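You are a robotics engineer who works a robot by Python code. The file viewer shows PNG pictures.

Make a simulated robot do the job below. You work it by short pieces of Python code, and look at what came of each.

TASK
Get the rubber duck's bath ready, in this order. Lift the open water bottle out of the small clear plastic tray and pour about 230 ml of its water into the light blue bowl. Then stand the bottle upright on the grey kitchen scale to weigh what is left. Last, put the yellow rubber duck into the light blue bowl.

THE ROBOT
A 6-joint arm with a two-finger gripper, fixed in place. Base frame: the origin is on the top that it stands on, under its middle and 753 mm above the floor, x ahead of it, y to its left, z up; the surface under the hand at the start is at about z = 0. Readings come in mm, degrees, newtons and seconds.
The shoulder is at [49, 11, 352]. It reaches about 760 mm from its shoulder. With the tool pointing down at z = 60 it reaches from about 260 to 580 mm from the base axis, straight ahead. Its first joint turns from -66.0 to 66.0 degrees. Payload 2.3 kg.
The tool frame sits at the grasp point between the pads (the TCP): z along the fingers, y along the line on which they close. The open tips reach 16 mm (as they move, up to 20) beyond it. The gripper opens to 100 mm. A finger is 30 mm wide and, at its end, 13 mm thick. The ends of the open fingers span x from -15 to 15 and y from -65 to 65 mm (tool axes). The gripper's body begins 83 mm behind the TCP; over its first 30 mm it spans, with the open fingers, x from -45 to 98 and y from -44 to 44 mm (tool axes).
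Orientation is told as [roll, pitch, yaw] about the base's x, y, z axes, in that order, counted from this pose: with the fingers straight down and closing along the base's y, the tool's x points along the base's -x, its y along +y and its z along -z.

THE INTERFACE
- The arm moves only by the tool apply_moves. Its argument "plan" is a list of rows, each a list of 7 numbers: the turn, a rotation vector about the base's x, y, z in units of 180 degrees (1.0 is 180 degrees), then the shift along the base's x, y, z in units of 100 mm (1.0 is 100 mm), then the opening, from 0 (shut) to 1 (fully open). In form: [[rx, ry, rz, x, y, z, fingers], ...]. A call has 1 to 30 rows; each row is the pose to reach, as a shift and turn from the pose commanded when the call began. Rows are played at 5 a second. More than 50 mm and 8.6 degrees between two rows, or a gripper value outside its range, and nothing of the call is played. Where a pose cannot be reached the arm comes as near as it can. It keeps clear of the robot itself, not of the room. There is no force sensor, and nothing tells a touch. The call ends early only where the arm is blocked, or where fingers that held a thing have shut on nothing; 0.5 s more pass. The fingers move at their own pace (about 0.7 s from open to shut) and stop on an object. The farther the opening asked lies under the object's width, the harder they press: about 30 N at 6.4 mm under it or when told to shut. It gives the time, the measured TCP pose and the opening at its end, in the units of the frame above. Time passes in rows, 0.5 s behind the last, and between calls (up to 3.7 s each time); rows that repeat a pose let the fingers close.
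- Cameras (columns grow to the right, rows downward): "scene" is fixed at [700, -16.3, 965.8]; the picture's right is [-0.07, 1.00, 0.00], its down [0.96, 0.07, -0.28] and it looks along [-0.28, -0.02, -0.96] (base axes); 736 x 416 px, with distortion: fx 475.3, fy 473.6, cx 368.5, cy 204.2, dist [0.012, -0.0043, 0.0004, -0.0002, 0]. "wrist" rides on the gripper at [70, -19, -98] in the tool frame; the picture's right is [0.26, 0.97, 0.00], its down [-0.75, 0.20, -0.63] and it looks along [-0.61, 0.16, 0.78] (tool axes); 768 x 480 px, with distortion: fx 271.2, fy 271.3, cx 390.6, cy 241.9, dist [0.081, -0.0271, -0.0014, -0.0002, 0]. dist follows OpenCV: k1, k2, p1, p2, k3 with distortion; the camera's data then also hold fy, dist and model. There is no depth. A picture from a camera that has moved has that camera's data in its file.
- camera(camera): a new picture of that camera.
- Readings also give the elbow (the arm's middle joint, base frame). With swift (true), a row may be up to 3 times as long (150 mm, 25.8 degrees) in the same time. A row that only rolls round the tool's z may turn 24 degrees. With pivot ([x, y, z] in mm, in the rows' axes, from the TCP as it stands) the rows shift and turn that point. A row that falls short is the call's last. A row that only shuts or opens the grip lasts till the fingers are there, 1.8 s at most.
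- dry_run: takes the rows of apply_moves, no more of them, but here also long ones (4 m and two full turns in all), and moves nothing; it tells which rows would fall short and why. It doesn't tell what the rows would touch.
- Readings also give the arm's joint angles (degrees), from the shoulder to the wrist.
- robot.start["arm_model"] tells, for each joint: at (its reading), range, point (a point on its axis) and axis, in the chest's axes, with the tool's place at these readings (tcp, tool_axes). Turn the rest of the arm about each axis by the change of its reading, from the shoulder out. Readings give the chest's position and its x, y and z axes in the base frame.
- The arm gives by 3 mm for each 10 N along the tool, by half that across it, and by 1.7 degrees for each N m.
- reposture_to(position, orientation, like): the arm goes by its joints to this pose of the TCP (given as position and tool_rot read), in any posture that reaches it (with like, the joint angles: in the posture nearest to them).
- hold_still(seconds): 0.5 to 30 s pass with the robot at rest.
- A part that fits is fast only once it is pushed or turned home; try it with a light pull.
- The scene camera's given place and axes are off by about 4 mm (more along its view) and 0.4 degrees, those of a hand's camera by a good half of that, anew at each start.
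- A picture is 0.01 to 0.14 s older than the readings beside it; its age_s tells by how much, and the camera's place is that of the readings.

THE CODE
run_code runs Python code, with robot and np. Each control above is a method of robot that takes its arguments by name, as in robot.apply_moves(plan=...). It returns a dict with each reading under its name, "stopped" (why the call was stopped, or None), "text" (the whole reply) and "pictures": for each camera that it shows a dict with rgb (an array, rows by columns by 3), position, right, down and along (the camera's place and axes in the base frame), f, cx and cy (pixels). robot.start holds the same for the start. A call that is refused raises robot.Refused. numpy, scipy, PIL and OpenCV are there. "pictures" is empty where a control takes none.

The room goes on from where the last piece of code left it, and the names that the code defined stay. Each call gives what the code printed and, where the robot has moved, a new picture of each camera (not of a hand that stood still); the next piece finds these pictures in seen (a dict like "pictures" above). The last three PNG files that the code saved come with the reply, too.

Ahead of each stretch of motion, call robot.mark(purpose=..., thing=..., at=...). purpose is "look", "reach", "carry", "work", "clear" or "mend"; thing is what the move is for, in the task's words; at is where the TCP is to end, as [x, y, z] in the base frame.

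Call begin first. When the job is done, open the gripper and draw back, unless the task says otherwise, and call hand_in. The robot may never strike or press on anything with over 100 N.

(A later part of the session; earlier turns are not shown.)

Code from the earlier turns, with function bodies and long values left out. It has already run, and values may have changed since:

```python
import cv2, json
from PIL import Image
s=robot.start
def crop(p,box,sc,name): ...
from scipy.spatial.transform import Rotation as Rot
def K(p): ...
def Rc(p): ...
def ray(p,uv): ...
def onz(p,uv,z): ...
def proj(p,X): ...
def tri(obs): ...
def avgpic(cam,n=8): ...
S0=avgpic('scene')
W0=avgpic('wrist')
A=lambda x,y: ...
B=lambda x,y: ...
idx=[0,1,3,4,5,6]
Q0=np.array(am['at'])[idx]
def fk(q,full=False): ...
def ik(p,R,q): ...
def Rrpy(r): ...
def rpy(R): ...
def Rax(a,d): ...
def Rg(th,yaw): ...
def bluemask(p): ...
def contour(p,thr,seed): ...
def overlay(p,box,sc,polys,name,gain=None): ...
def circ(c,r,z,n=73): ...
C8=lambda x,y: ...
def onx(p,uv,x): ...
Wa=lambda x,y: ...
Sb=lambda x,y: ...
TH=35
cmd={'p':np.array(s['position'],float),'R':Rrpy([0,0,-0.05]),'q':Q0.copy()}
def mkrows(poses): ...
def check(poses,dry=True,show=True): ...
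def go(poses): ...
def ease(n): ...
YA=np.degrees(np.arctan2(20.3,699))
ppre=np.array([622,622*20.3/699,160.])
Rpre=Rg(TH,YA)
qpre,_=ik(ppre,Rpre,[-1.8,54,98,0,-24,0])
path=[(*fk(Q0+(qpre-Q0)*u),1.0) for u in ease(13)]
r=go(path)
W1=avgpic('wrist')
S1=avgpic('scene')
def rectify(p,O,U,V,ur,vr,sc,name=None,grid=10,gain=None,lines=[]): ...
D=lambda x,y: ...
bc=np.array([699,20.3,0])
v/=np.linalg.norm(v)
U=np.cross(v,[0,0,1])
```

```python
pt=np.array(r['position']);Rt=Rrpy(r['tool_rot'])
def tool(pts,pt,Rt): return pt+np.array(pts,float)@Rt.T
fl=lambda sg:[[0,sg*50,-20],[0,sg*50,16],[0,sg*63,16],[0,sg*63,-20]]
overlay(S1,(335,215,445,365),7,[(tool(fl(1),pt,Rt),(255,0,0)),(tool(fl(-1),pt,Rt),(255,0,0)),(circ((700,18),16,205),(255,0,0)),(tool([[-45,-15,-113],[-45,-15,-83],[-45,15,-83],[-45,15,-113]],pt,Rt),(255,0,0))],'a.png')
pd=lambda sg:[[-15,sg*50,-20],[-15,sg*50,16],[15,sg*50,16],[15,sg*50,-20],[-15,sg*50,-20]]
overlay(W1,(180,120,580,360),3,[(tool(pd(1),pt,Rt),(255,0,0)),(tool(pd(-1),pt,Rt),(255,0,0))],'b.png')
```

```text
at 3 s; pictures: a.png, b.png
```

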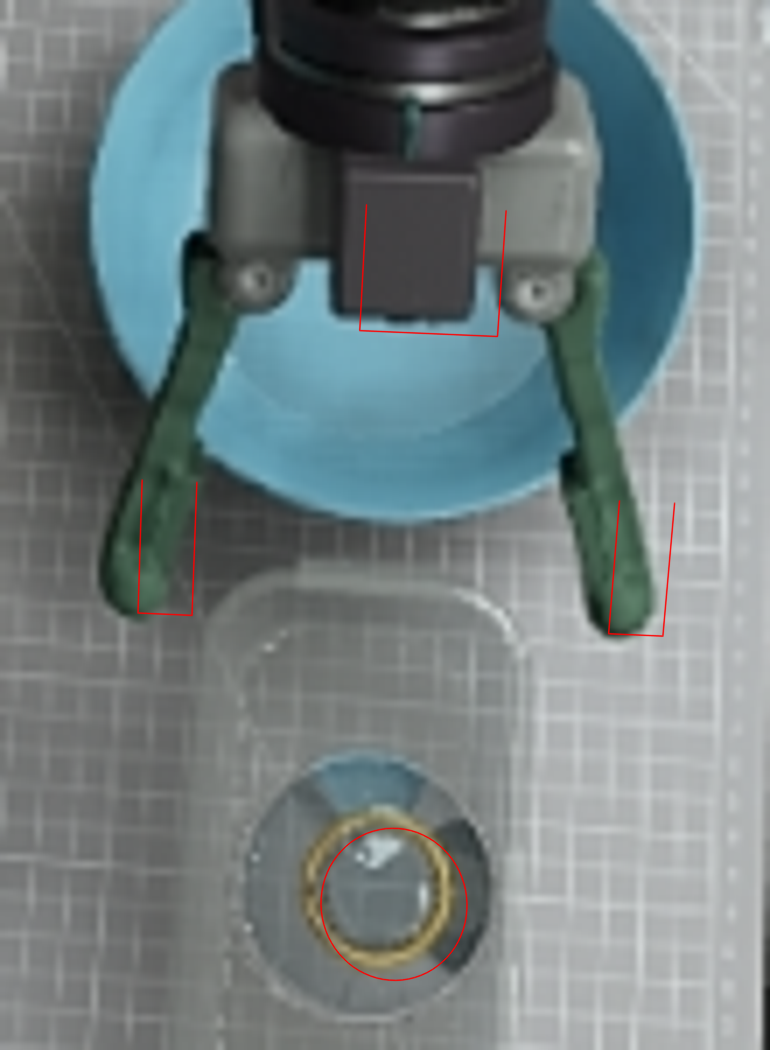

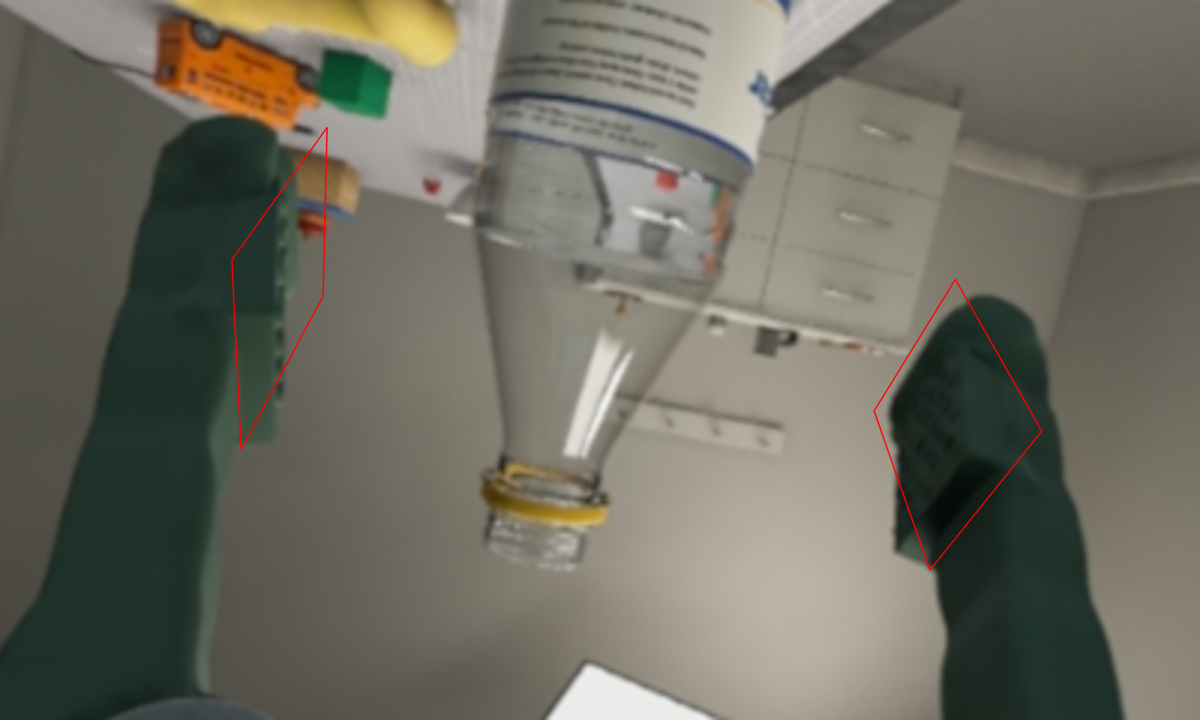

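```python
pg=np.array([699.5,20.3,102.5]);Rgr=Rg(TH,YA)
path=[(ppre+(pg-ppre)*u,Rgr,1.0) for u in ease(7)]+[(pg,Rgr,0.72),(pg,Rgr,0.5)]
check(path,show=False)
r=go(path)
W2=avgpic('wrist');S2=avgpic('scene');r2=r
bc=np.array([699.5,18.5,0]);v=bc-W2['position'];v[2]=0;print(W2['position'],np.linalg.norm(v));v/=np.linalg.norm(v);U=np.cross(v,[0,0,1])
_=rectify(W2,bc,U,[0,0,1],(-70,70),(-10,230),5,'a.png')
crop(S2,(335,255,445,395),7,'b.png')
```

```text
every row is in reach
clock: 5.8
position: [698.5, 19.9, 101.4]
tool_rot: [-0.2, -54.9, 2.0]
grip_width: 59.6
joint angles: [-1.6, 77.5, 0.0, 61.5, -1.0, -14.0, 0.7]
elbow: [344.0, 8.2, 390.8]
joints allow a turn about the tool's z of: [170.0, -170.0]
chest position: [0.3, -0.1, 352.4]
chest axes: [[1.0, 0.0, 0.0], [0.0, 1.0, 0.0], [0.0, 0.0, 1.0]]
cmd [699.5  20.3 102.5] [  0.  -55.    1.7] stopped None
[577.1  -2.6 101.9] 124.2053541519044
at 6 s; pictures: scene, wrist, a.png, b.png
```

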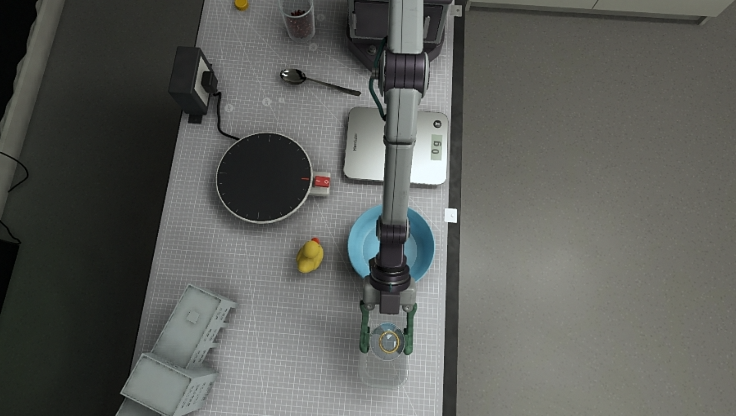

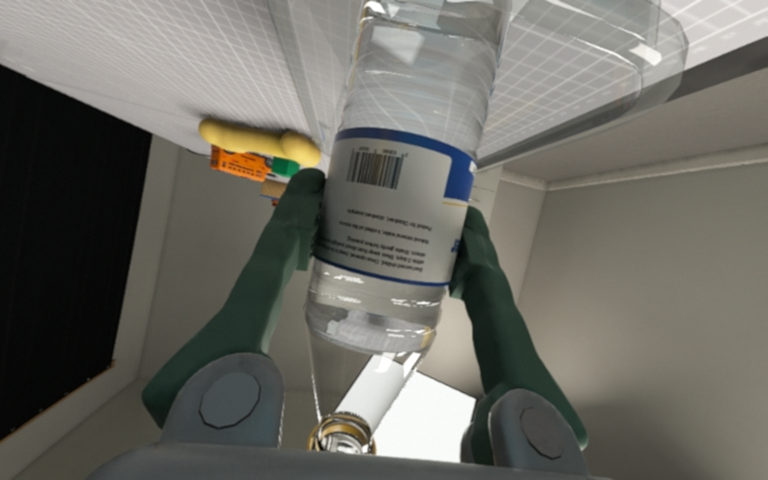

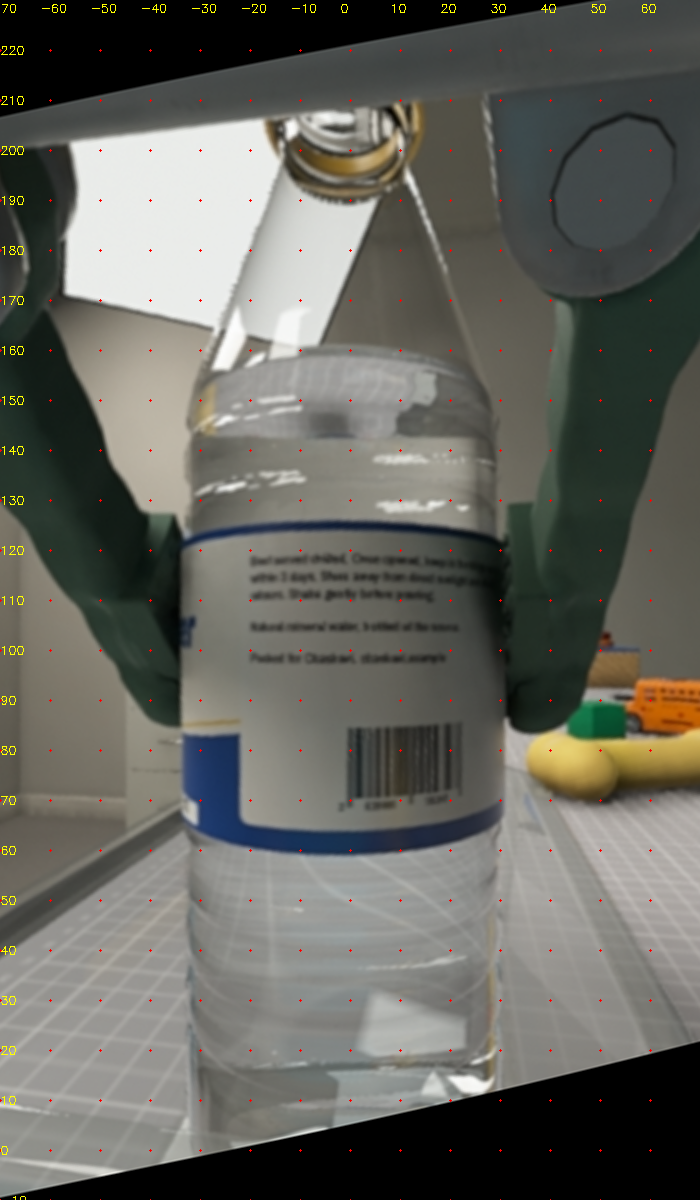

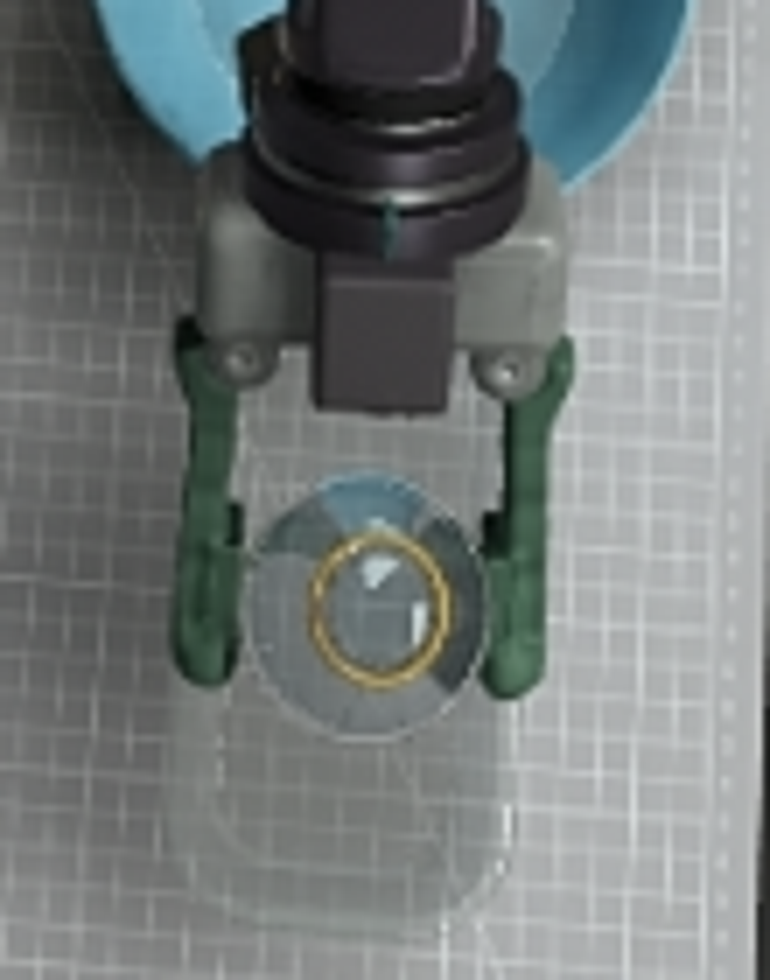

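```python
from scipy.interpolate import CubicSpline, PchipInterpolator, BSpline
from scipy.optimize import brentq
PZ=np.array([3,6,12,18,64,70,118,124,143,151.5,161.5,171.5,181.5,191.5,196.5,218.5]);PR=np.array([22,26,29,29.7,29.7,30.6,30.6,29.9,29.8,27.1,23.8,20.2,16.5,12.7,11,10.8])
zz=np.arange(3.25,218.5,.5);rr=np.interp(zz,PZ,PR)
def Vlev(h): return (np.pi*rr**2*np.clip((h-zz)/.5+.5,0,1)).sum()*.5/1e3
def Vt(t,head=0):
    t=np.radians(t);H=218.5*np.cos(t)-10.8*np.sin(t)+head
    a=np.clip((H-zz*np.cos(t))/np.sin(t)/rr,-1,1)
    return (rr**2*(np.arcsin(a)+a*np.sqrt(1-a*a)+np.pi/2)).sum()*.5/1e3
V0=Vlev(145);print('V0',V0,'full',Vlev(218))
for t in [55,60,65,68,70,72,75,78,80,82,84,85,86,87,88,89,90]: print(t,[round(V0-Vt(t,h)) for h in (0,1,2,4)])
HG=102.
Rb_t=Rg(TH,0)   # tool in bottle frame
BOWL=np.array([519,19,0.])
def pourpose(t,zl,ya=0,back=30):
    Rb=Rax([0,0,1],ya)@Rax([1,0,0],t);lip=BOWL+Rax([0,0,1],ya)@np.array([0,back,zl])
    return lip-Rb@np.array([0,-11,218.5-HG]),Rb@Rb_t
bp=np.vstack([circ((0,0),np.interp(z,PZ,PR)+1.5 if z>15 else 31,z-HG,25) for z in np.arange(0,220,6)])@Rb_t
def boxpts(x,y,z): return np.array([[a,b,c] for a in np.linspace(*x,6) for b in np.linspace(*y,6) for c in np.linspace(*z,8)])
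hp=np.vstack([boxpts((-15,15),(-52,52),(-100,20)),boxpts((-45,45),(-46,46),(-250,-83)),boxpts((45,100),(-44,30),(-130,-83))])
def clear(p,R,pts):
    X=p+pts@R.T;d=np.hypot(X[:,0]-BOWL[0],X[:,1]-BOWL[1])
    cb=np.hypot(np.maximum(d-85,0),np.maximum(X[:,2]-66,0)).min()
    def bx(lo,hi): return np.linalg.norm(np.maximum(np.maximum(lo-X,X-hi),0),axis=1).min()
    return round(cb),round(bx(np.array([612,-32,0]),np.array([792,62,54]))),round(bx(np.array([205,-95,0]),np.array([378,128,30])))
def tilt(R): return np.degrees(np.arccos((R@Rb_t.T)[2,2]))
def bspl(Q,us):
    Q=np.array(Q);n=len(Q);k=min(3,n-1);kn=np.r_[np.zeros(k),np.linspace(0,1,n-k+1),np.ones(k)];return BSpline(kn,Q,k)(us)
def retime(Q,n,w=4.0,ramp=.25):
    us=np.linspace(0,1,300);qs=bspl(Q,us);P=[fk(q) for q in qs]
    d=np.r_[0,np.cumsum([np.hypot(np.linalg.norm(a[0]-b[0]),w*np.degrees(Rot.from_matrix(a[1]@b[1].T).magnitude())) for a,b in zip(P,P[1:])])]
    t=np.linspace(0,1,1001);v=np.sin(np.pi/2*np.clip(np.minimum(t,1-t)/ramp,0,1));c=np.cumsum(v);c/=c[-1]
    return bspl(Q,np.interp(np.interp(np.arange(1,n+1)/n,t,c)*d[-1],d,us))
qg,_=ik(pg,Rgr,cmd['q'])
rad=lambda x,z:np.array([x,x*20.3/699.5,z])
qa,_=ik(rad(695,160),Rgr,qg);qb,_=ik(rad(675,215),Rgr,qa)
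qc,_=ik(np.array([570,70,205.]),Rax([1,0,0],18)@Rb_t,[-3,50,110,0,-35,20])
qe,_=ik(*pourpose(60,150),[-3.9,72,111,-30,-75,64])
path=[(*fk(q),.5) for q in retime([qg,qa,qb,qc,qe],22)]
check(path)
for p,R,g in path: print(round(tilt(R),1),(R@Rb_t.T)[:,2]*100,clear(p,R,bp),clear(p,R,hp))
```

```text
V0 397.65380081558135 full 477.0245607077286
55 [-73, -74, -75, -76]
60 [-70, -72, -73, -75]
65 [-62, -64, -67, -71]
68 [-53, -56, -60, -65]
70 [-45, -49, -53, -59]
72 [-35, -39, -44, -52]
75 [-13, -19, -24, -35]
78 [21, 13, 5, -9]
80 [53, 44, 35, 17]
82 [94, 83, 73, 53]
84 [138, 127, 117, 96]
85 [161, 150, 140, 118]
86 [184, 173, 163, 141]
87 [207, 196, 186, 164]
88 [230, 219, 209, 187]
89 [252, 242, 232, 210]
90 [274, 264, 254, 233]
[699.5  20.3 106. ] [  0.  -55.    1.7] q [ -1.7  77.   61.7   0.1 -13.8  -0. ] step 3.5 0.0 g 0.5 
[699.2  20.3 115.9] [  0.  -55.    1.7] q [ -1.7  75.3  63.1   0.1 -13.4  -0. ] step 10.0 0.0 g 0.5 
[698.   20.3 131.6] [  0.  -55.    1.6] q [ -1.7  72.6  65.3   0.1 -12.9  -0. ] step 15.7 0.0 g 0.5 
[694.7  20.6 151.4] [  0.2 -55.    1.4] q [ -1.7  69.   68.4  -0.  -12.4   0.2] step 20.1 0.1 g 0.5 
[687.3  21.8 172.9] [  1.  -55.1   0.6] q [ -1.8  64.6  73.   -0.4 -12.6   1. ] step 22.8 0.5 g 0.5 
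[673.1  25.7 190.4] [  3.5 -55.2  -1.7] q [ -2.1  59.9  79.4  -1.4 -14.6   3.5] step 22.9 1.4 g 0.5 
[654.4  32.7 198.8] [  7.8 -55.3  -5.7] q [ -2.6  56.1  86.6  -3.1 -18.3   7.6] step 21.6 2.5 g 0.5 
[636.1  41.4 200.1] [ 13.2 -55.1 -10.5] q [ -3.1  53.7  92.9  -5.  -22.8  12.4] step 20.3 3.1 g 0.5 
[620.5  51.3 196.1] [ 19.5 -54.7 -16. ] q [ -3.7  52.8  97.9  -7.  -27.8  17.4] step 18.8 3.7 g 0.5 
[608.1  61.8 189.1] [ 26.2 -53.9 -21.6] q [ -4.2  53.1 101.6  -8.8 -32.9  22.3] step 17.8 4.0 g 0.5 
[597.7  72.5 180.6] [ 32.9 -52.6 -27. ] q [ -4.7  54.1 104.3 -10.5 -37.9  27.1] step 17.1 4.2 g 0.5 
[588.6  83.1 171.6] [ 39.2 -50.8 -31.9] q [ -5.1  55.6 106.3 -12.1 -42.8  31.6] step 16.7 4.3 g 0.5 
[580.2  93.6 162.3] [ 45.  -48.5 -36.2] q [ -5.6  57.4 107.7 -13.6 -47.6  35.9] step 16.3 4.4 g 0.5 
[572.1 103.8 153. ] [ 50.2 -45.9 -39.9] q [ -6.   59.5 108.8 -15.1 -52.2  40.1] step 16.0 4.4 g 0.5 
[563.9 113.6 143.8] [ 54.9 -42.8 -42.9] q [ -6.4  61.8 109.6 -16.4 -56.7  44.1] step 15.7 4.5 g 0.5 
[555.6 123.1 134.7] [ 59.  -39.5 -45.4] q [ -6.8  64.1 110.1 -17.7 -61.1  48. ] step 15.5 4.6 g 0.5 
[547. 132. 126.] [ 62.7 -36.  -47.4] q [ -7.2  66.6 110.4 -19.  -65.5  51.8] step 15.2 4.6 g 0.5 
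[538.5 140.1 117.8] [ 65.9 -32.4 -48.9] q [ -7.5  69.1 110.6 -20.1 -69.5  55.4] step 14.3 4.5 g 0.5 
[530.7 146.7 110.9] [ 68.4 -29.1 -50. ] q [ -7.8  71.3 110.6 -21.1 -73.   58.4] step 12.4 3.9 g 0.5 
[524.4 151.5 105.6] [ 70.2 -26.4 -50.6] q [ -8.   73.  110.6 -21.9 -75.7  60.7] step 9.5 3.1 g 0.5 
[520.4 154.4 102.4] [ 71.3 -24.8 -50.9] q [ -8.2  74.1 110.6 -22.4 -77.4  62.2] step 6.0 2.0 g 0.5 
[519.  155.4 101.3] [ 71.7 -24.2 -51. ] q [ -8.2  74.5 110.5 -22.5 -78.   62.7] step 2.0 0.7 g 0.5 
every row is in reach
code10:26: RuntimeWarning: invalid value encountered in arccos
  def tilt(R): return np.degrees(np.arccos((R@Rb_t.T)[2,2]))
nan [ -0.   0. 100.] (64, 0, 290) (6, 28, 171)
nan [ -0.  -0. 100.] (64, 0, 290) (16, 38, 175)
nan [ -0.  -0. 100.] (63, 0, 289) (31, 54, 182)
0.1 [ -0.   -0.2 100. ] (60, 0, 286) (51, 74, 190)
0.6 [ -0.1  -1.  100. ] (53, 17, 281) (72, 95, 198)
2.0 [-0.4 -3.5 99.9] (45, 33, 271) (88, 111, 201)
4.4 [-0.8 -7.7 99.7] (37, 41, 255) (94, 117, 193)
7.5 [ -1.3 -13.1  99.1] (32, 41, 238) (93, 116, 181)
11.2 [ -2.2 -19.3  98.1] (25, 36, 224) (85, 109, 166)
15.2 [ -3.1 -26.   96.5] (17, 29, 211) (75, 99, 150)
19.4 [ -3.9 -33.   94.3] (11, 26, 200) (63, 88, 134)
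23.7 [ -4.4 -39.9  91.6] (14, 38, 190) (51, 77, 119)
28.1 [ -4.7 -46.8  88.3] (20, 52, 181) (40, 67, 105)
32.5 [ -4.7 -53.5  84.4] (26, 65, 174) (31, 61, 90)
37.0 [ -4.4 -60.   79.9] (30, 75, 167) (28, 60, 77)
41.5 [ -3.9 -66.2  74.9] (32, 82, 161) (19, 61, 64)
46.1 [ -3.1 -72.   69.4] (33, 88, 155) (14, 63, 52)
50.5 [ -2.2 -77.1  63.6] (32, 92, 147) (11, 70, 41)
54.4 [ -1.4 -81.3  58.2] (30, 95, 139) (9, 79, 34)
57.4 [ -0.6 -84.3  53.9] (27, 96, 133) (7, 87, 32)
59.3 [ -0.2 -86.   51. ] (26, 97, 129) (6, 93, 32)
60.0 [  0.  -86.6  50. ] (25, 98, 128) (5, 95, 31)
at 6 s; pictures: scene, wrist
```

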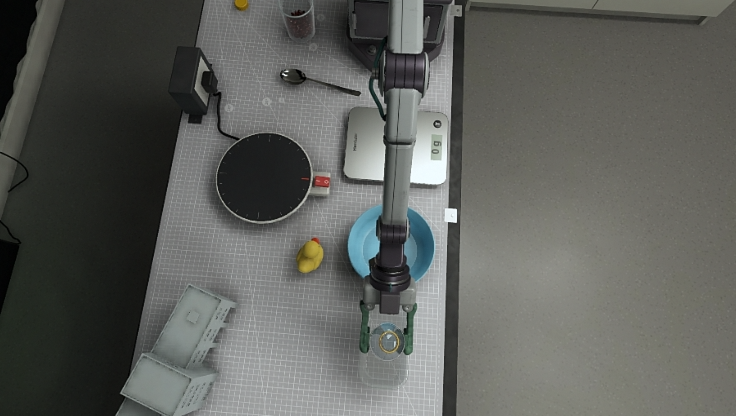

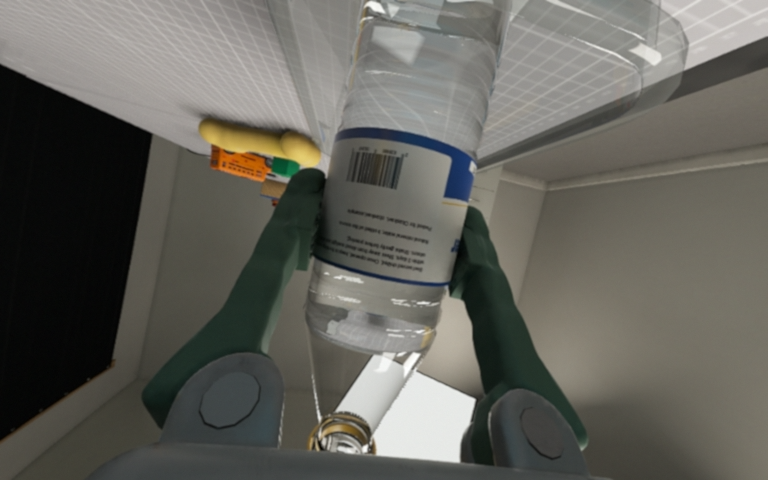

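```python
def tilt(R): return np.degrees(np.arccos(np.clip((R@Rb_t.T)[2,2],-1,1)))
qa,_=ik(rad(695,170),Rgr,qg);qb,_=ik(rad(672,232),Rgr,qa)
qc,_=ik(np.array([570,80,222.]),Rax([1,0,0],22)@Rb_t,[-3,50,110,0,-35,20])
qe,_=ik(*pourpose(70,150),[-3.9,72,111,-30,-75,64])
path=[(*fk(q),.5) for q in retime([qg,qa,qb,qc,qe],26,ramp=.3)]
cl=[(round(tilt(R)),clear(p,R,bp),clear(p,R,hp)) for p,R,g in path]
for c in cl: print(c)
check(path,show=False)
if min(min(c[1]+c[2]) for c in cl[6:])>=18:
    robot.mark(purpose='carry',thing='open water bottle',at=[float(x) for x in path[-1][0]])
    r=go(path);r3=r
    W3=avgpic('wrist');S3=avgpic('scene')
    crop(S3,(320,160,560,400),4,'a.png')
```

```text
(0, (64, 0, 290), (5, 27, 171))
(0, (64, 0, 290), (12, 34, 174))
(0, (64, 0, 290), (23, 45, 179))
(0, (63, 0, 289), (38, 61, 185))
(0, (61, 1, 288), (56, 79, 194))
(0, (56, 20, 285), (76, 99, 203))
(1, (54, 40, 279), (94, 117, 210))
(4, (53, 52, 268), (106, 129, 209))
(6, (51, 57, 255), (109, 133, 202))
(10, (47, 57, 241), (106, 130, 190))
(14, (42, 52, 229), (99, 123, 176))
(18, (36, 46, 219), (89, 113, 162))
(23, (33, 47, 210), (78, 103, 148))
(27, (34, 57, 201), (67, 93, 135))
(32, (41, 70, 194), (57, 83, 122))
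(36, (48, 81, 188), (50, 77, 109))
(41, (53, 90, 184), (49, 75, 97))
(45, (56, 97, 179), (43, 76, 86))
(50, (56, 101, 174), (38, 76, 75))
(55, (55, 103, 167), (34, 79, 66))
(59, (52, 105, 160), (31, 84, 59))
(63, (49, 105, 154), (28, 91, 56))
(66, (46, 106, 148), (25, 98, 55))
(68, (43, 106, 143), (22, 103, 54))
(70, (41, 107, 140), (21, 107, 53))
(70, (40, 107, 139), (21, 108, 53))
every row is in reach
clock: 11.4
position: [519.3, 162.1, 122.6]
tool_rot: [78.2, -16.5, -53.3]
grip_width: 59.6
joint angles: [-7.9, 74.4, 0.0, 110.6, -25.1, -83.0, 71.1]
elbow: [339.0, 45.6, 409.1]
joints allow a turn about the tool's z of: [100.0, -240.0]
chest position: [0.3, -0.1, 352.4]
chest axes: [[1.0, 0.0, -0.0001], [0.0, 1.0, 0.0], [0.0001, 0.0, 1.0]]
cmd [519.  162.2 120.5] [ 78.2 -16.3 -53.3] stopped None
at 12 s; pictures: scene, wrist, a.png
```

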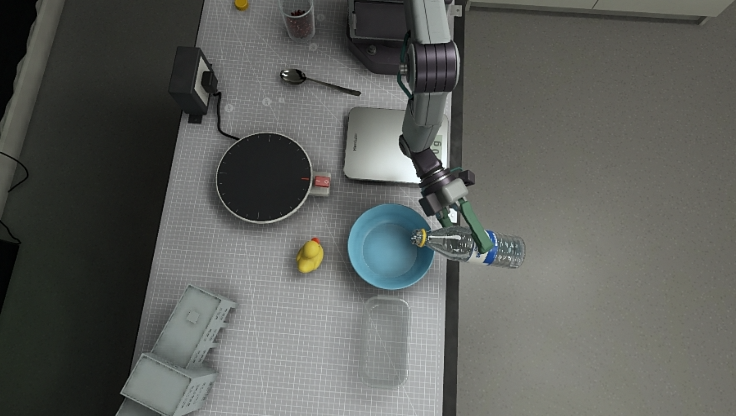

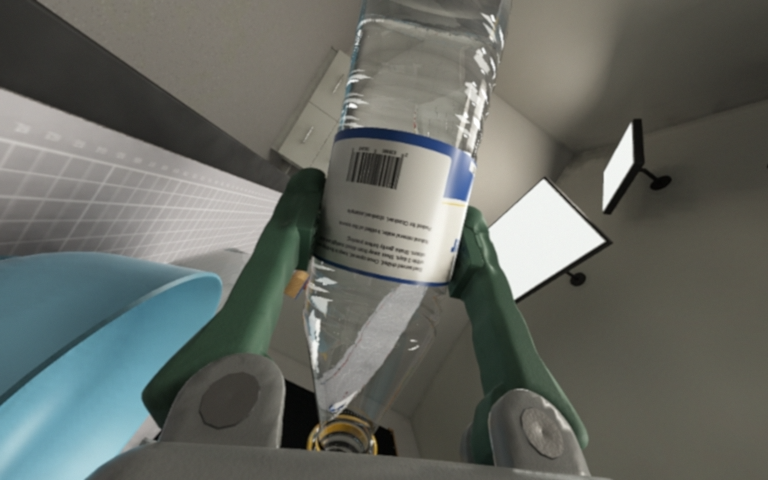

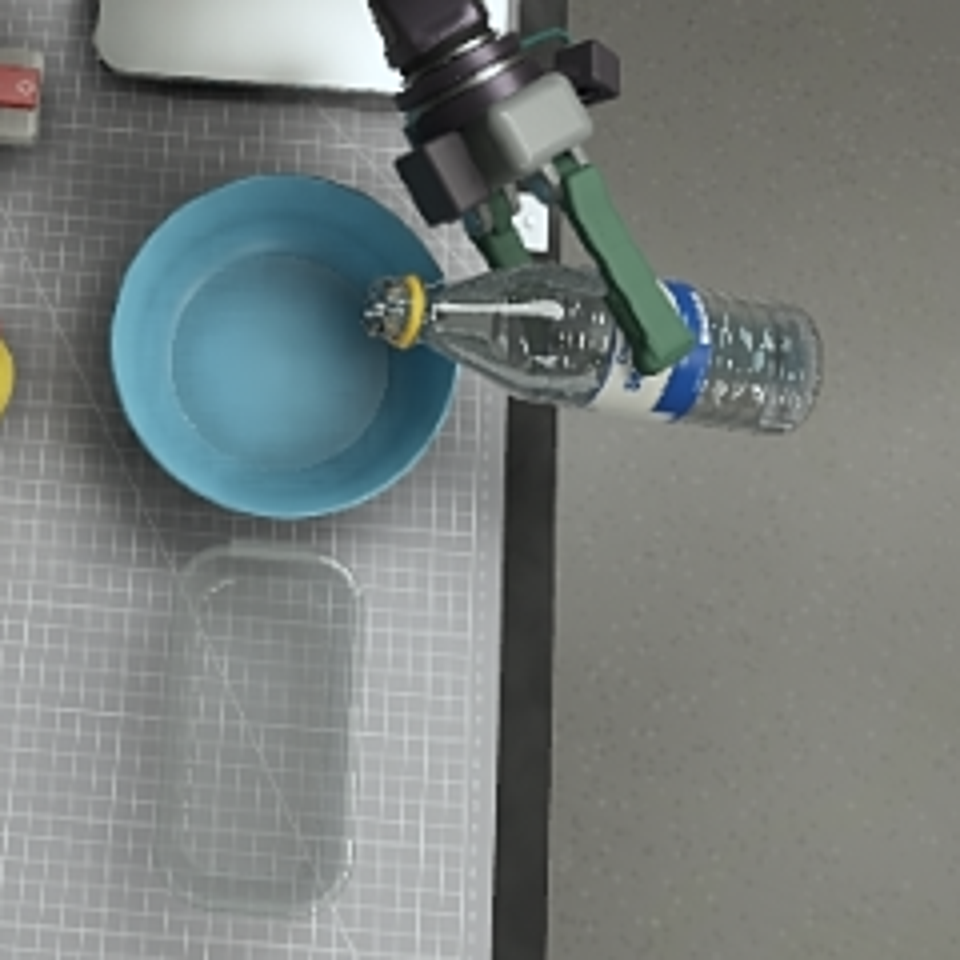

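```python
def edgepts(p,cols,r0,r1,sign):
    im=p['rgb'].astype(float);b=im[...,2]-im[...,0];g=im[...,0];out=[]
    for c in cols:
        k=r0+np.argmax(b[r0:r1,c]);seg=np.diff(g[:,c]);ks=np.arange(k,k+7) if sign>0 else np.arange(k-14,k)
        j=ks[np.argmax(sign*seg[ks])];w=np.clip(sign*seg[j-1:j+2],0,None);out.append((c,(w*(np.arange(j-1,j+2)+.5)).sum()/w.sum()))
    return np.array(out)
for W in (W2,W3):
    print(edgepts(W,range(345,450,15),115,160,-1)[:,1],edgepts(W,range(322,445,15),250,295,1)[:,1])
CT=np.array([70,-19,-98.])
def wcam(W,p,R,off=np.zeros(3)):
    W=dict(W);W['position']=p+R@(CT+off);return W
def waterline(p,R,V):
    Rb=R@Rb_t.T;n=Rb[2];t=np.arccos(np.clip(n[2],-1,1));t=max(t,1e-4)
    def vol(H):
        a=np.clip((H-zz*np.cos(t))/np.sin(t)/rr,-1,1);return (rr**2*(np.arcsin(a)+a*np.sqrt(1-a*a)+np.pi/2)).sum()*.5/1e3
    H=brentq(lambda h:vol(h)-V,-100,300);e=np.array([n[0],n[1],0]);e/=np.linalg.norm(e);f=np.cross(e,[0,0,1])
    a=(H-zz*np.cos(t))/np.sin(t);m=abs(a)<rr;w=np.sqrt(rr[m]**2-a[m]**2)
    return [p+(a[m,None]*e+sg*w[:,None]*f+np.c_[0*w,0*w,zz[m]-HG])@Rb.T for sg in (-1,1)]
def bmodel(p,R):
    Rb=R@Rb_t.T;return [(p+circ((0,0),r_,z-HG)@Rb.T,(255,0,0)) for r_,z in [(31.3,69.3),(31.3,118.7),(15.5,206),(30.1,18),(12,218.5),(24,1)]]
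p3,R3=cmd['p'],cmd['R']
Wc=wcam(W3,p3,R3);wl=waterline(p3,R3,V0)
overlay(Wc,(280,0,540,470),2.5,bmodel(p3,R3)+[(wl[0],(0,255,0)),(wl[1],(0,255,255))],'a.png')
overlay(Wc,(290,250,470,460),5,[(wl[0],(0,255,0))],'b.png')
Sc=dict(S3);Sc['position']=S3['position']+np.array([1.5,6,0])
overlay(Sc,(400,210,540,285),8,bmodel(p3,R3),'c.png')
```

```text
[128.6 126.8 127.3 128.8 131.3 134.6 139.3] [261.4 266.8 271.5 275.5 278.8 281.7 284.3 285.4 285.5]
[125.2 127.2 127.4 128.8 131.4 134.7 139.3] [260.7 267.3 271.7 275.6 279.2 281.7 284.3 285.7 285.5]
at 12 s; pictures: a.png, b.png, c.png
```

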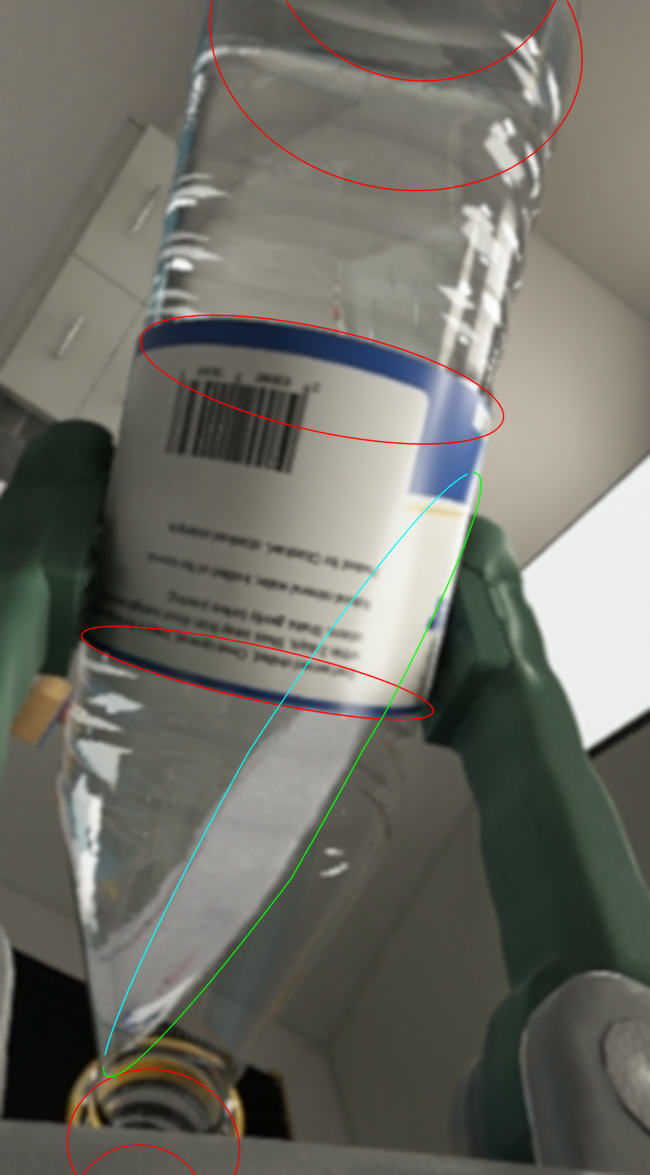

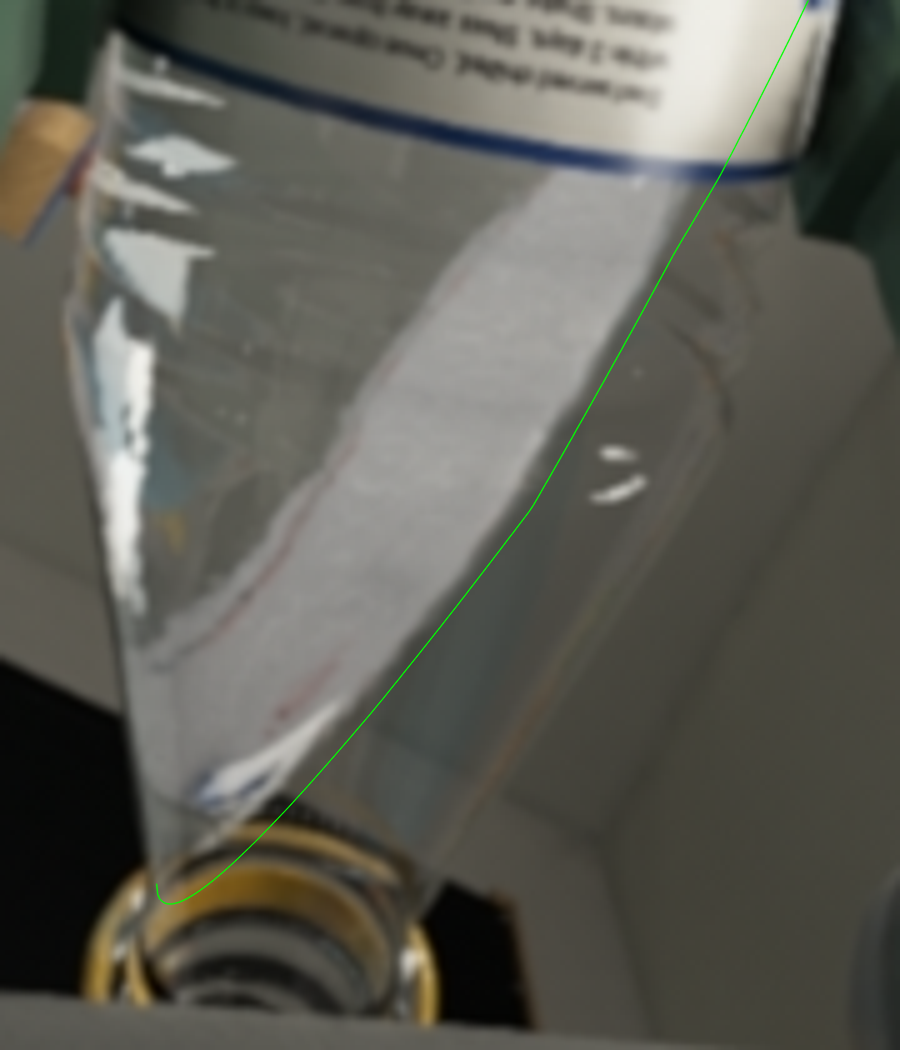

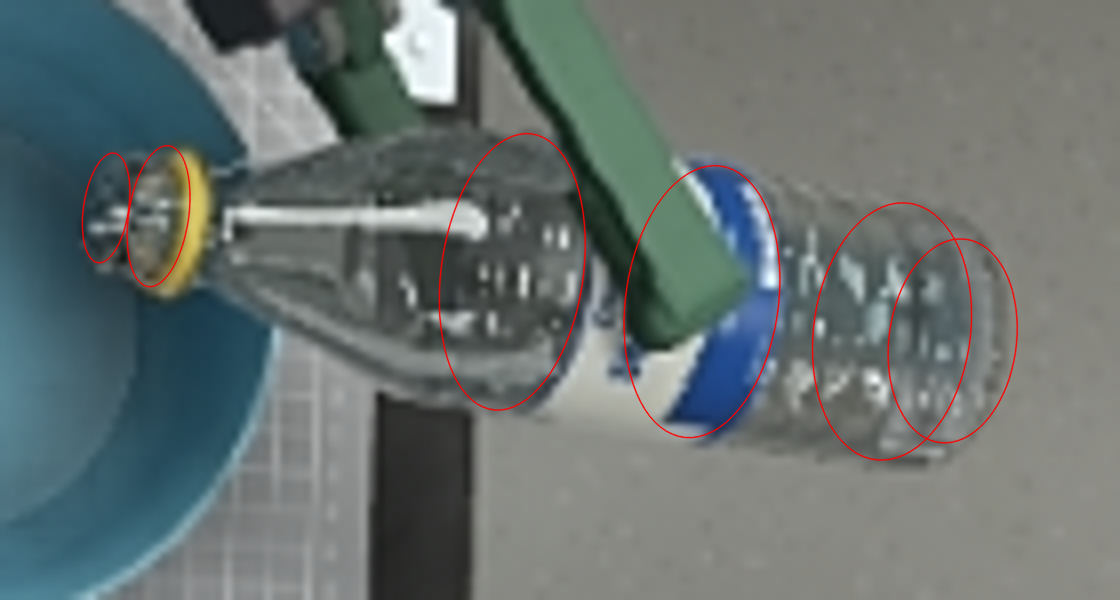

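```python
ZM=216.7
PZ=np.array([5,8,13,19,64,70,118,124,143.5,150.5,160.5,170.5,180.5,190.5,195,ZM]);PR=np.array([22,26,29,29.7,29.7,30.6,30.6,29.9,29.9,27.3,23.9,20.3,16.6,12.8,11.1,10.8])
zz=np.arange(5.25,ZM,.5);rr=np.interp(zz,PZ,PR)
def Vt(t,head=0):
    t=np.radians(t);H=ZM*np.cos(t)-10.8*np.sin(t)+head
    a=np.clip((H-zz*np.cos(t))/np.sin(t)/rr,-1,1)
    return (rr**2*(np.arcsin(a)+a*np.sqrt(1-a*a)+np.pi/2)).sum()*.5/1e3
V0=Vlev(145.3);print(V0)
OFF=Rb_t.T@np.array([-2.4,.55,-.3])
def sil(W,p,R,add=0):
    Rb=R@Rb_t.T;c=Rb.T@(W['position']-p);d=np.hypot(*c[:2]);a0=np.arctan2(c[1],c[0]);r_=rr+add
    return [(p+np.c_[r_*np.cos(a0+sg*np.arccos(r_/d)),r_*np.sin(a0+sg*np.arccos(r_/d)),zz-HG]@Rb.T,(255,0,255)) for sg in (-1,1)]
def bmodel(p,R):
    Rb=R@Rb_t.T;return [(p+circ((0,0),r_,z-HG)@Rb.T,(255,0,0)) for r_,z in [(31.3,69),(31.3,118.5),(15.5,204.7),(12,ZM)]]
Wc=wcam(W3,p3,R3,OFF);wl=waterline(p3,R3,V0)
overlay(Wc,(280,0,540,470),2.6,bmodel(p3,R3)+sil(Wc,p3,R3)+[(wl[0],(0,255,0))],'a.png')
overlay(Wc,(290,250,470,460),5,sil(Wc,p3,R3)+[(wl[0],(0,255,0))],'b.png')
R2=Rrpy(r2['tool_rot']);Wc=wcam(W2,pg,R2,OFF)
overlay(Wc,(280,0,540,470),2.6,bmodel(pg,R2)+sil(Wc,pg,R2)+[(circ(pg[:2],29.3,145.3+pg[2]-HG),(0,255,0))],'c.png')
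for t in [72,75,76,78,80,82,84,85,86,87,88,89,90]: print(t,[round(V0-Vt(t,h)) for h in (0,1,2,4)])
print(tilt(Rrpy(r2['tool_rot'])),tilt(Rrpy(r3['tool_rot'])), Rc(W2)@[0,0,1]*100,np.degrees(np.arccos((Rc(W2)@[0,0,1])@(Rc(W3)@[0,0,1]))))
```

```text
393.5666543733785
72 [-30, -35, -39, -48]
75 [-8, -14, -20, -31]
76 [1, -5, -11, -23]
78 [25, 17, 10, -5]
80 [58, 48, 39, 22]
82 [97, 87, 77, 57]
84 [140, 130, 119, 98]
85 [162, 152, 141, 120]
86 [185, 174, 164, 142]
87 [207, 196, 186, 165]
88 [229, 219, 208, 187]
89 [250, 240, 230, 209]
90 [272, 262, 252, 231]
0.152290433882224 69.8111435108956 [-21.2  97.6   5.2] 69.82302961650109
at 12 s; pictures: a.png, b.png, c.png
```

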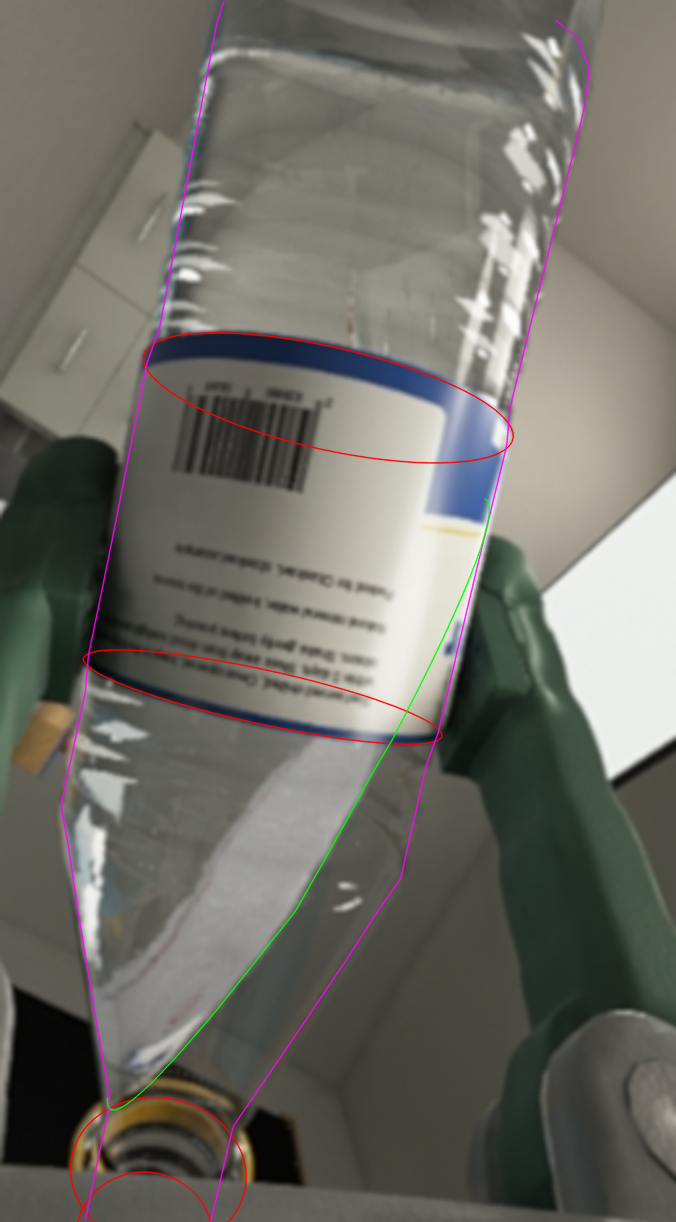

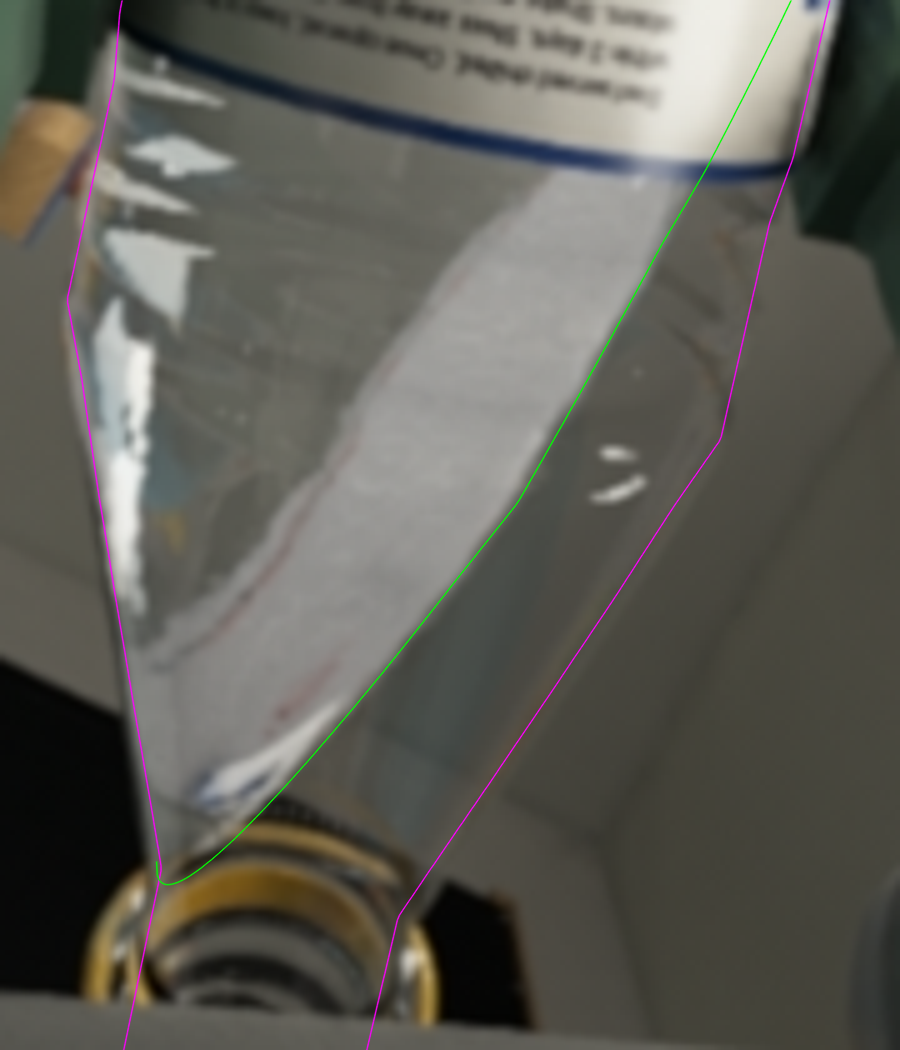

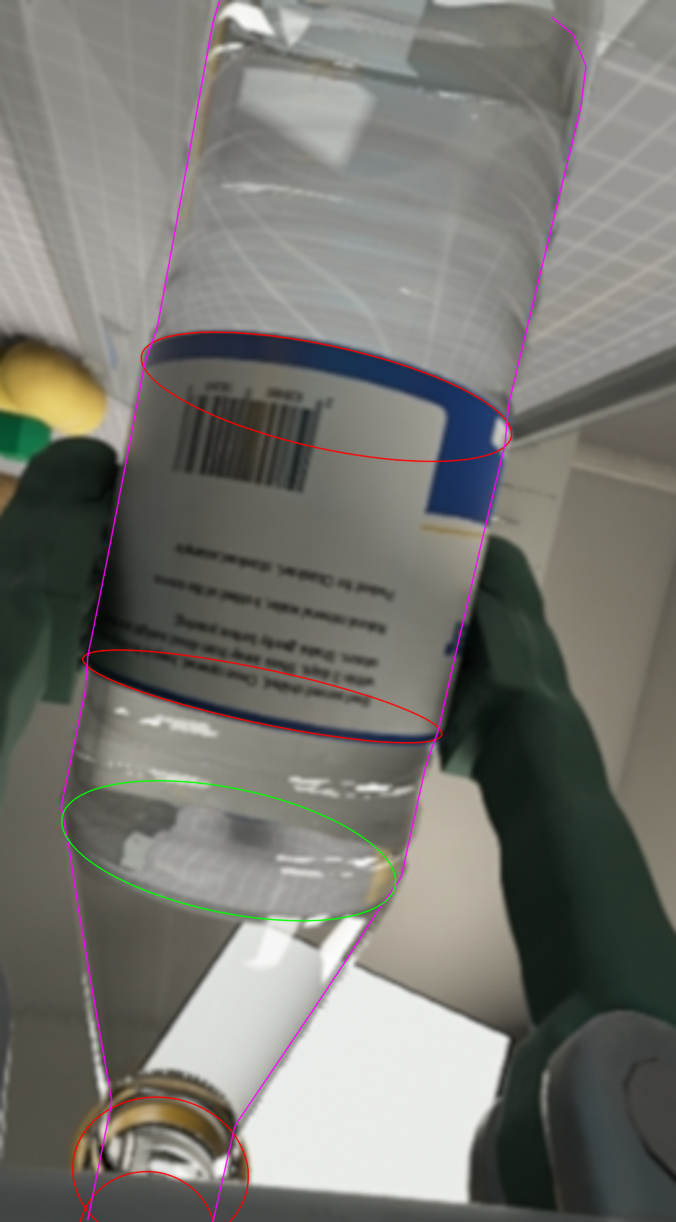

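```python
def pp(t): return pourpose(t,np.interp(t,[70,88,92],[150,114,108]),back=np.interp(t,[70,76,92],[30,25,25]))
ts=PchipInterpolator([0,1,5,21,25],[70,70.7,76,86,87])(np.arange(1,26))
path=[(*pp(t),.5) for t in ts]
print([(clear(p,R,bp)[0],clear(p,R,hp)[0]) for p,R,g in path[::3]])
check(path,show=False)
robot.mark(purpose='work',thing='open water bottle: pour into the light blue bowl',at=[float(x) for x in path[-1][0]])
r=go(path);r4=r
def showpour(W,r,vols,name):
    p,R=cmd['p'],Rrpy(r['tool_rot']);Wc=wcam(W,p,R,OFF)
    overlay(Wc,(280,0,540,470),2.6,[(waterline(p,R,V0-v)[0][k:k+8],c) for v,c in zip(vols,[(255,0,0),(0,255,0),(0,255,255)]) for k in range(0,380,24)],name)
showpour(r['pictures']['wrist'],r,[140,180,220],'a.png')
crop(r['pictures']['scene'],(335,190,545,305),6,'b.png')
```

```text
[(39, 20), (36, 17), (34, 16), (33, 16), (32, 15), (31, 15), (30, 15), (30, 14), (29, 13)]
every row is in reach
clock: 17.8
position: [518.0, 161.2, 120.1]
tool_rot: [88.4, -2.5, -55.1]
grip_width: 59.6
joint angles: [-6.6, 81.4, 0.0, 105.3, -28.3, -94.2, 84.5]
elbow: [347.1, 39.5, 369.7]
joints allow a turn about the tool's z of: [80.0, -250.0]
chest position: [0.3, -0.1, 352.4]
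chest axes: [[1.0, 0.0, 0.0], [0.0, 1.0, 0.0], [0.0, 0.0, 1.0]]
cmd [519.  160.9 120.9] [ 88.3  -2.5 -55. ] stopped None
Traceback (most recent call last):
  File "code14", line 11, in <module>
    showpour(r['pictures']['wrist'],r,[140,180,220],'a.png')
             ~~~~~~~~~~~~~^^^^^^^^^
KeyError: 'wrist'
at 18 s; pictures: scene, wrist
```

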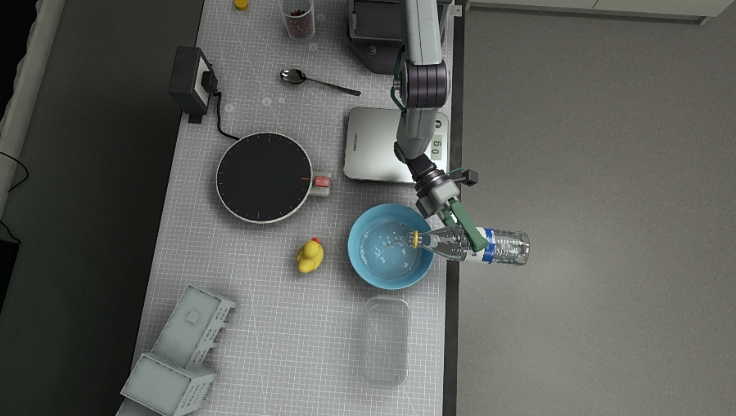

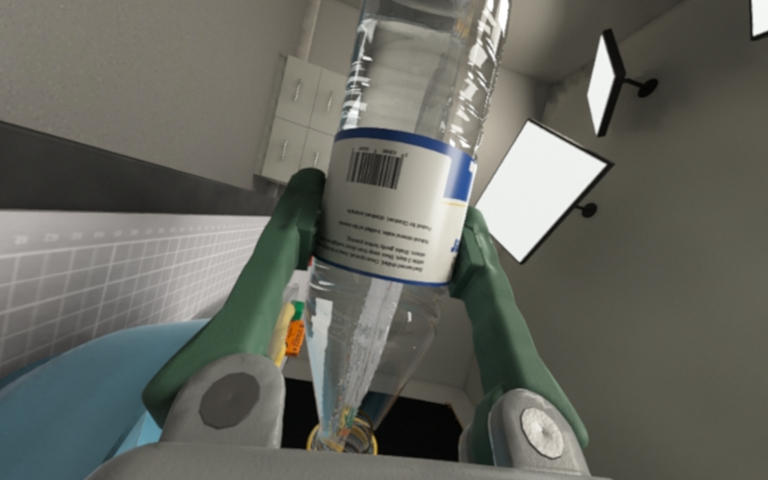

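```python
W4a=seen['wrist'];S4a=seen['scene']
c=robot.camera(camera='wrist');W4=c['pictures']['wrist'];S4=robot.camera(camera='scene')['pictures']['scene'];print({k:v for k,v in c.items() if k!='pictures'})
showpour(W4a,r,[100,140,180],'a.png')
showpour(W4,r,[140,180,220],'b.png')
crop(S4,(335,190,545,305),6,'c.png')
```

```text
{'stopped': None, 'text': 'taken', 'taken': ''}
at 22 s; pictures: a.png, b.png, c.png
```

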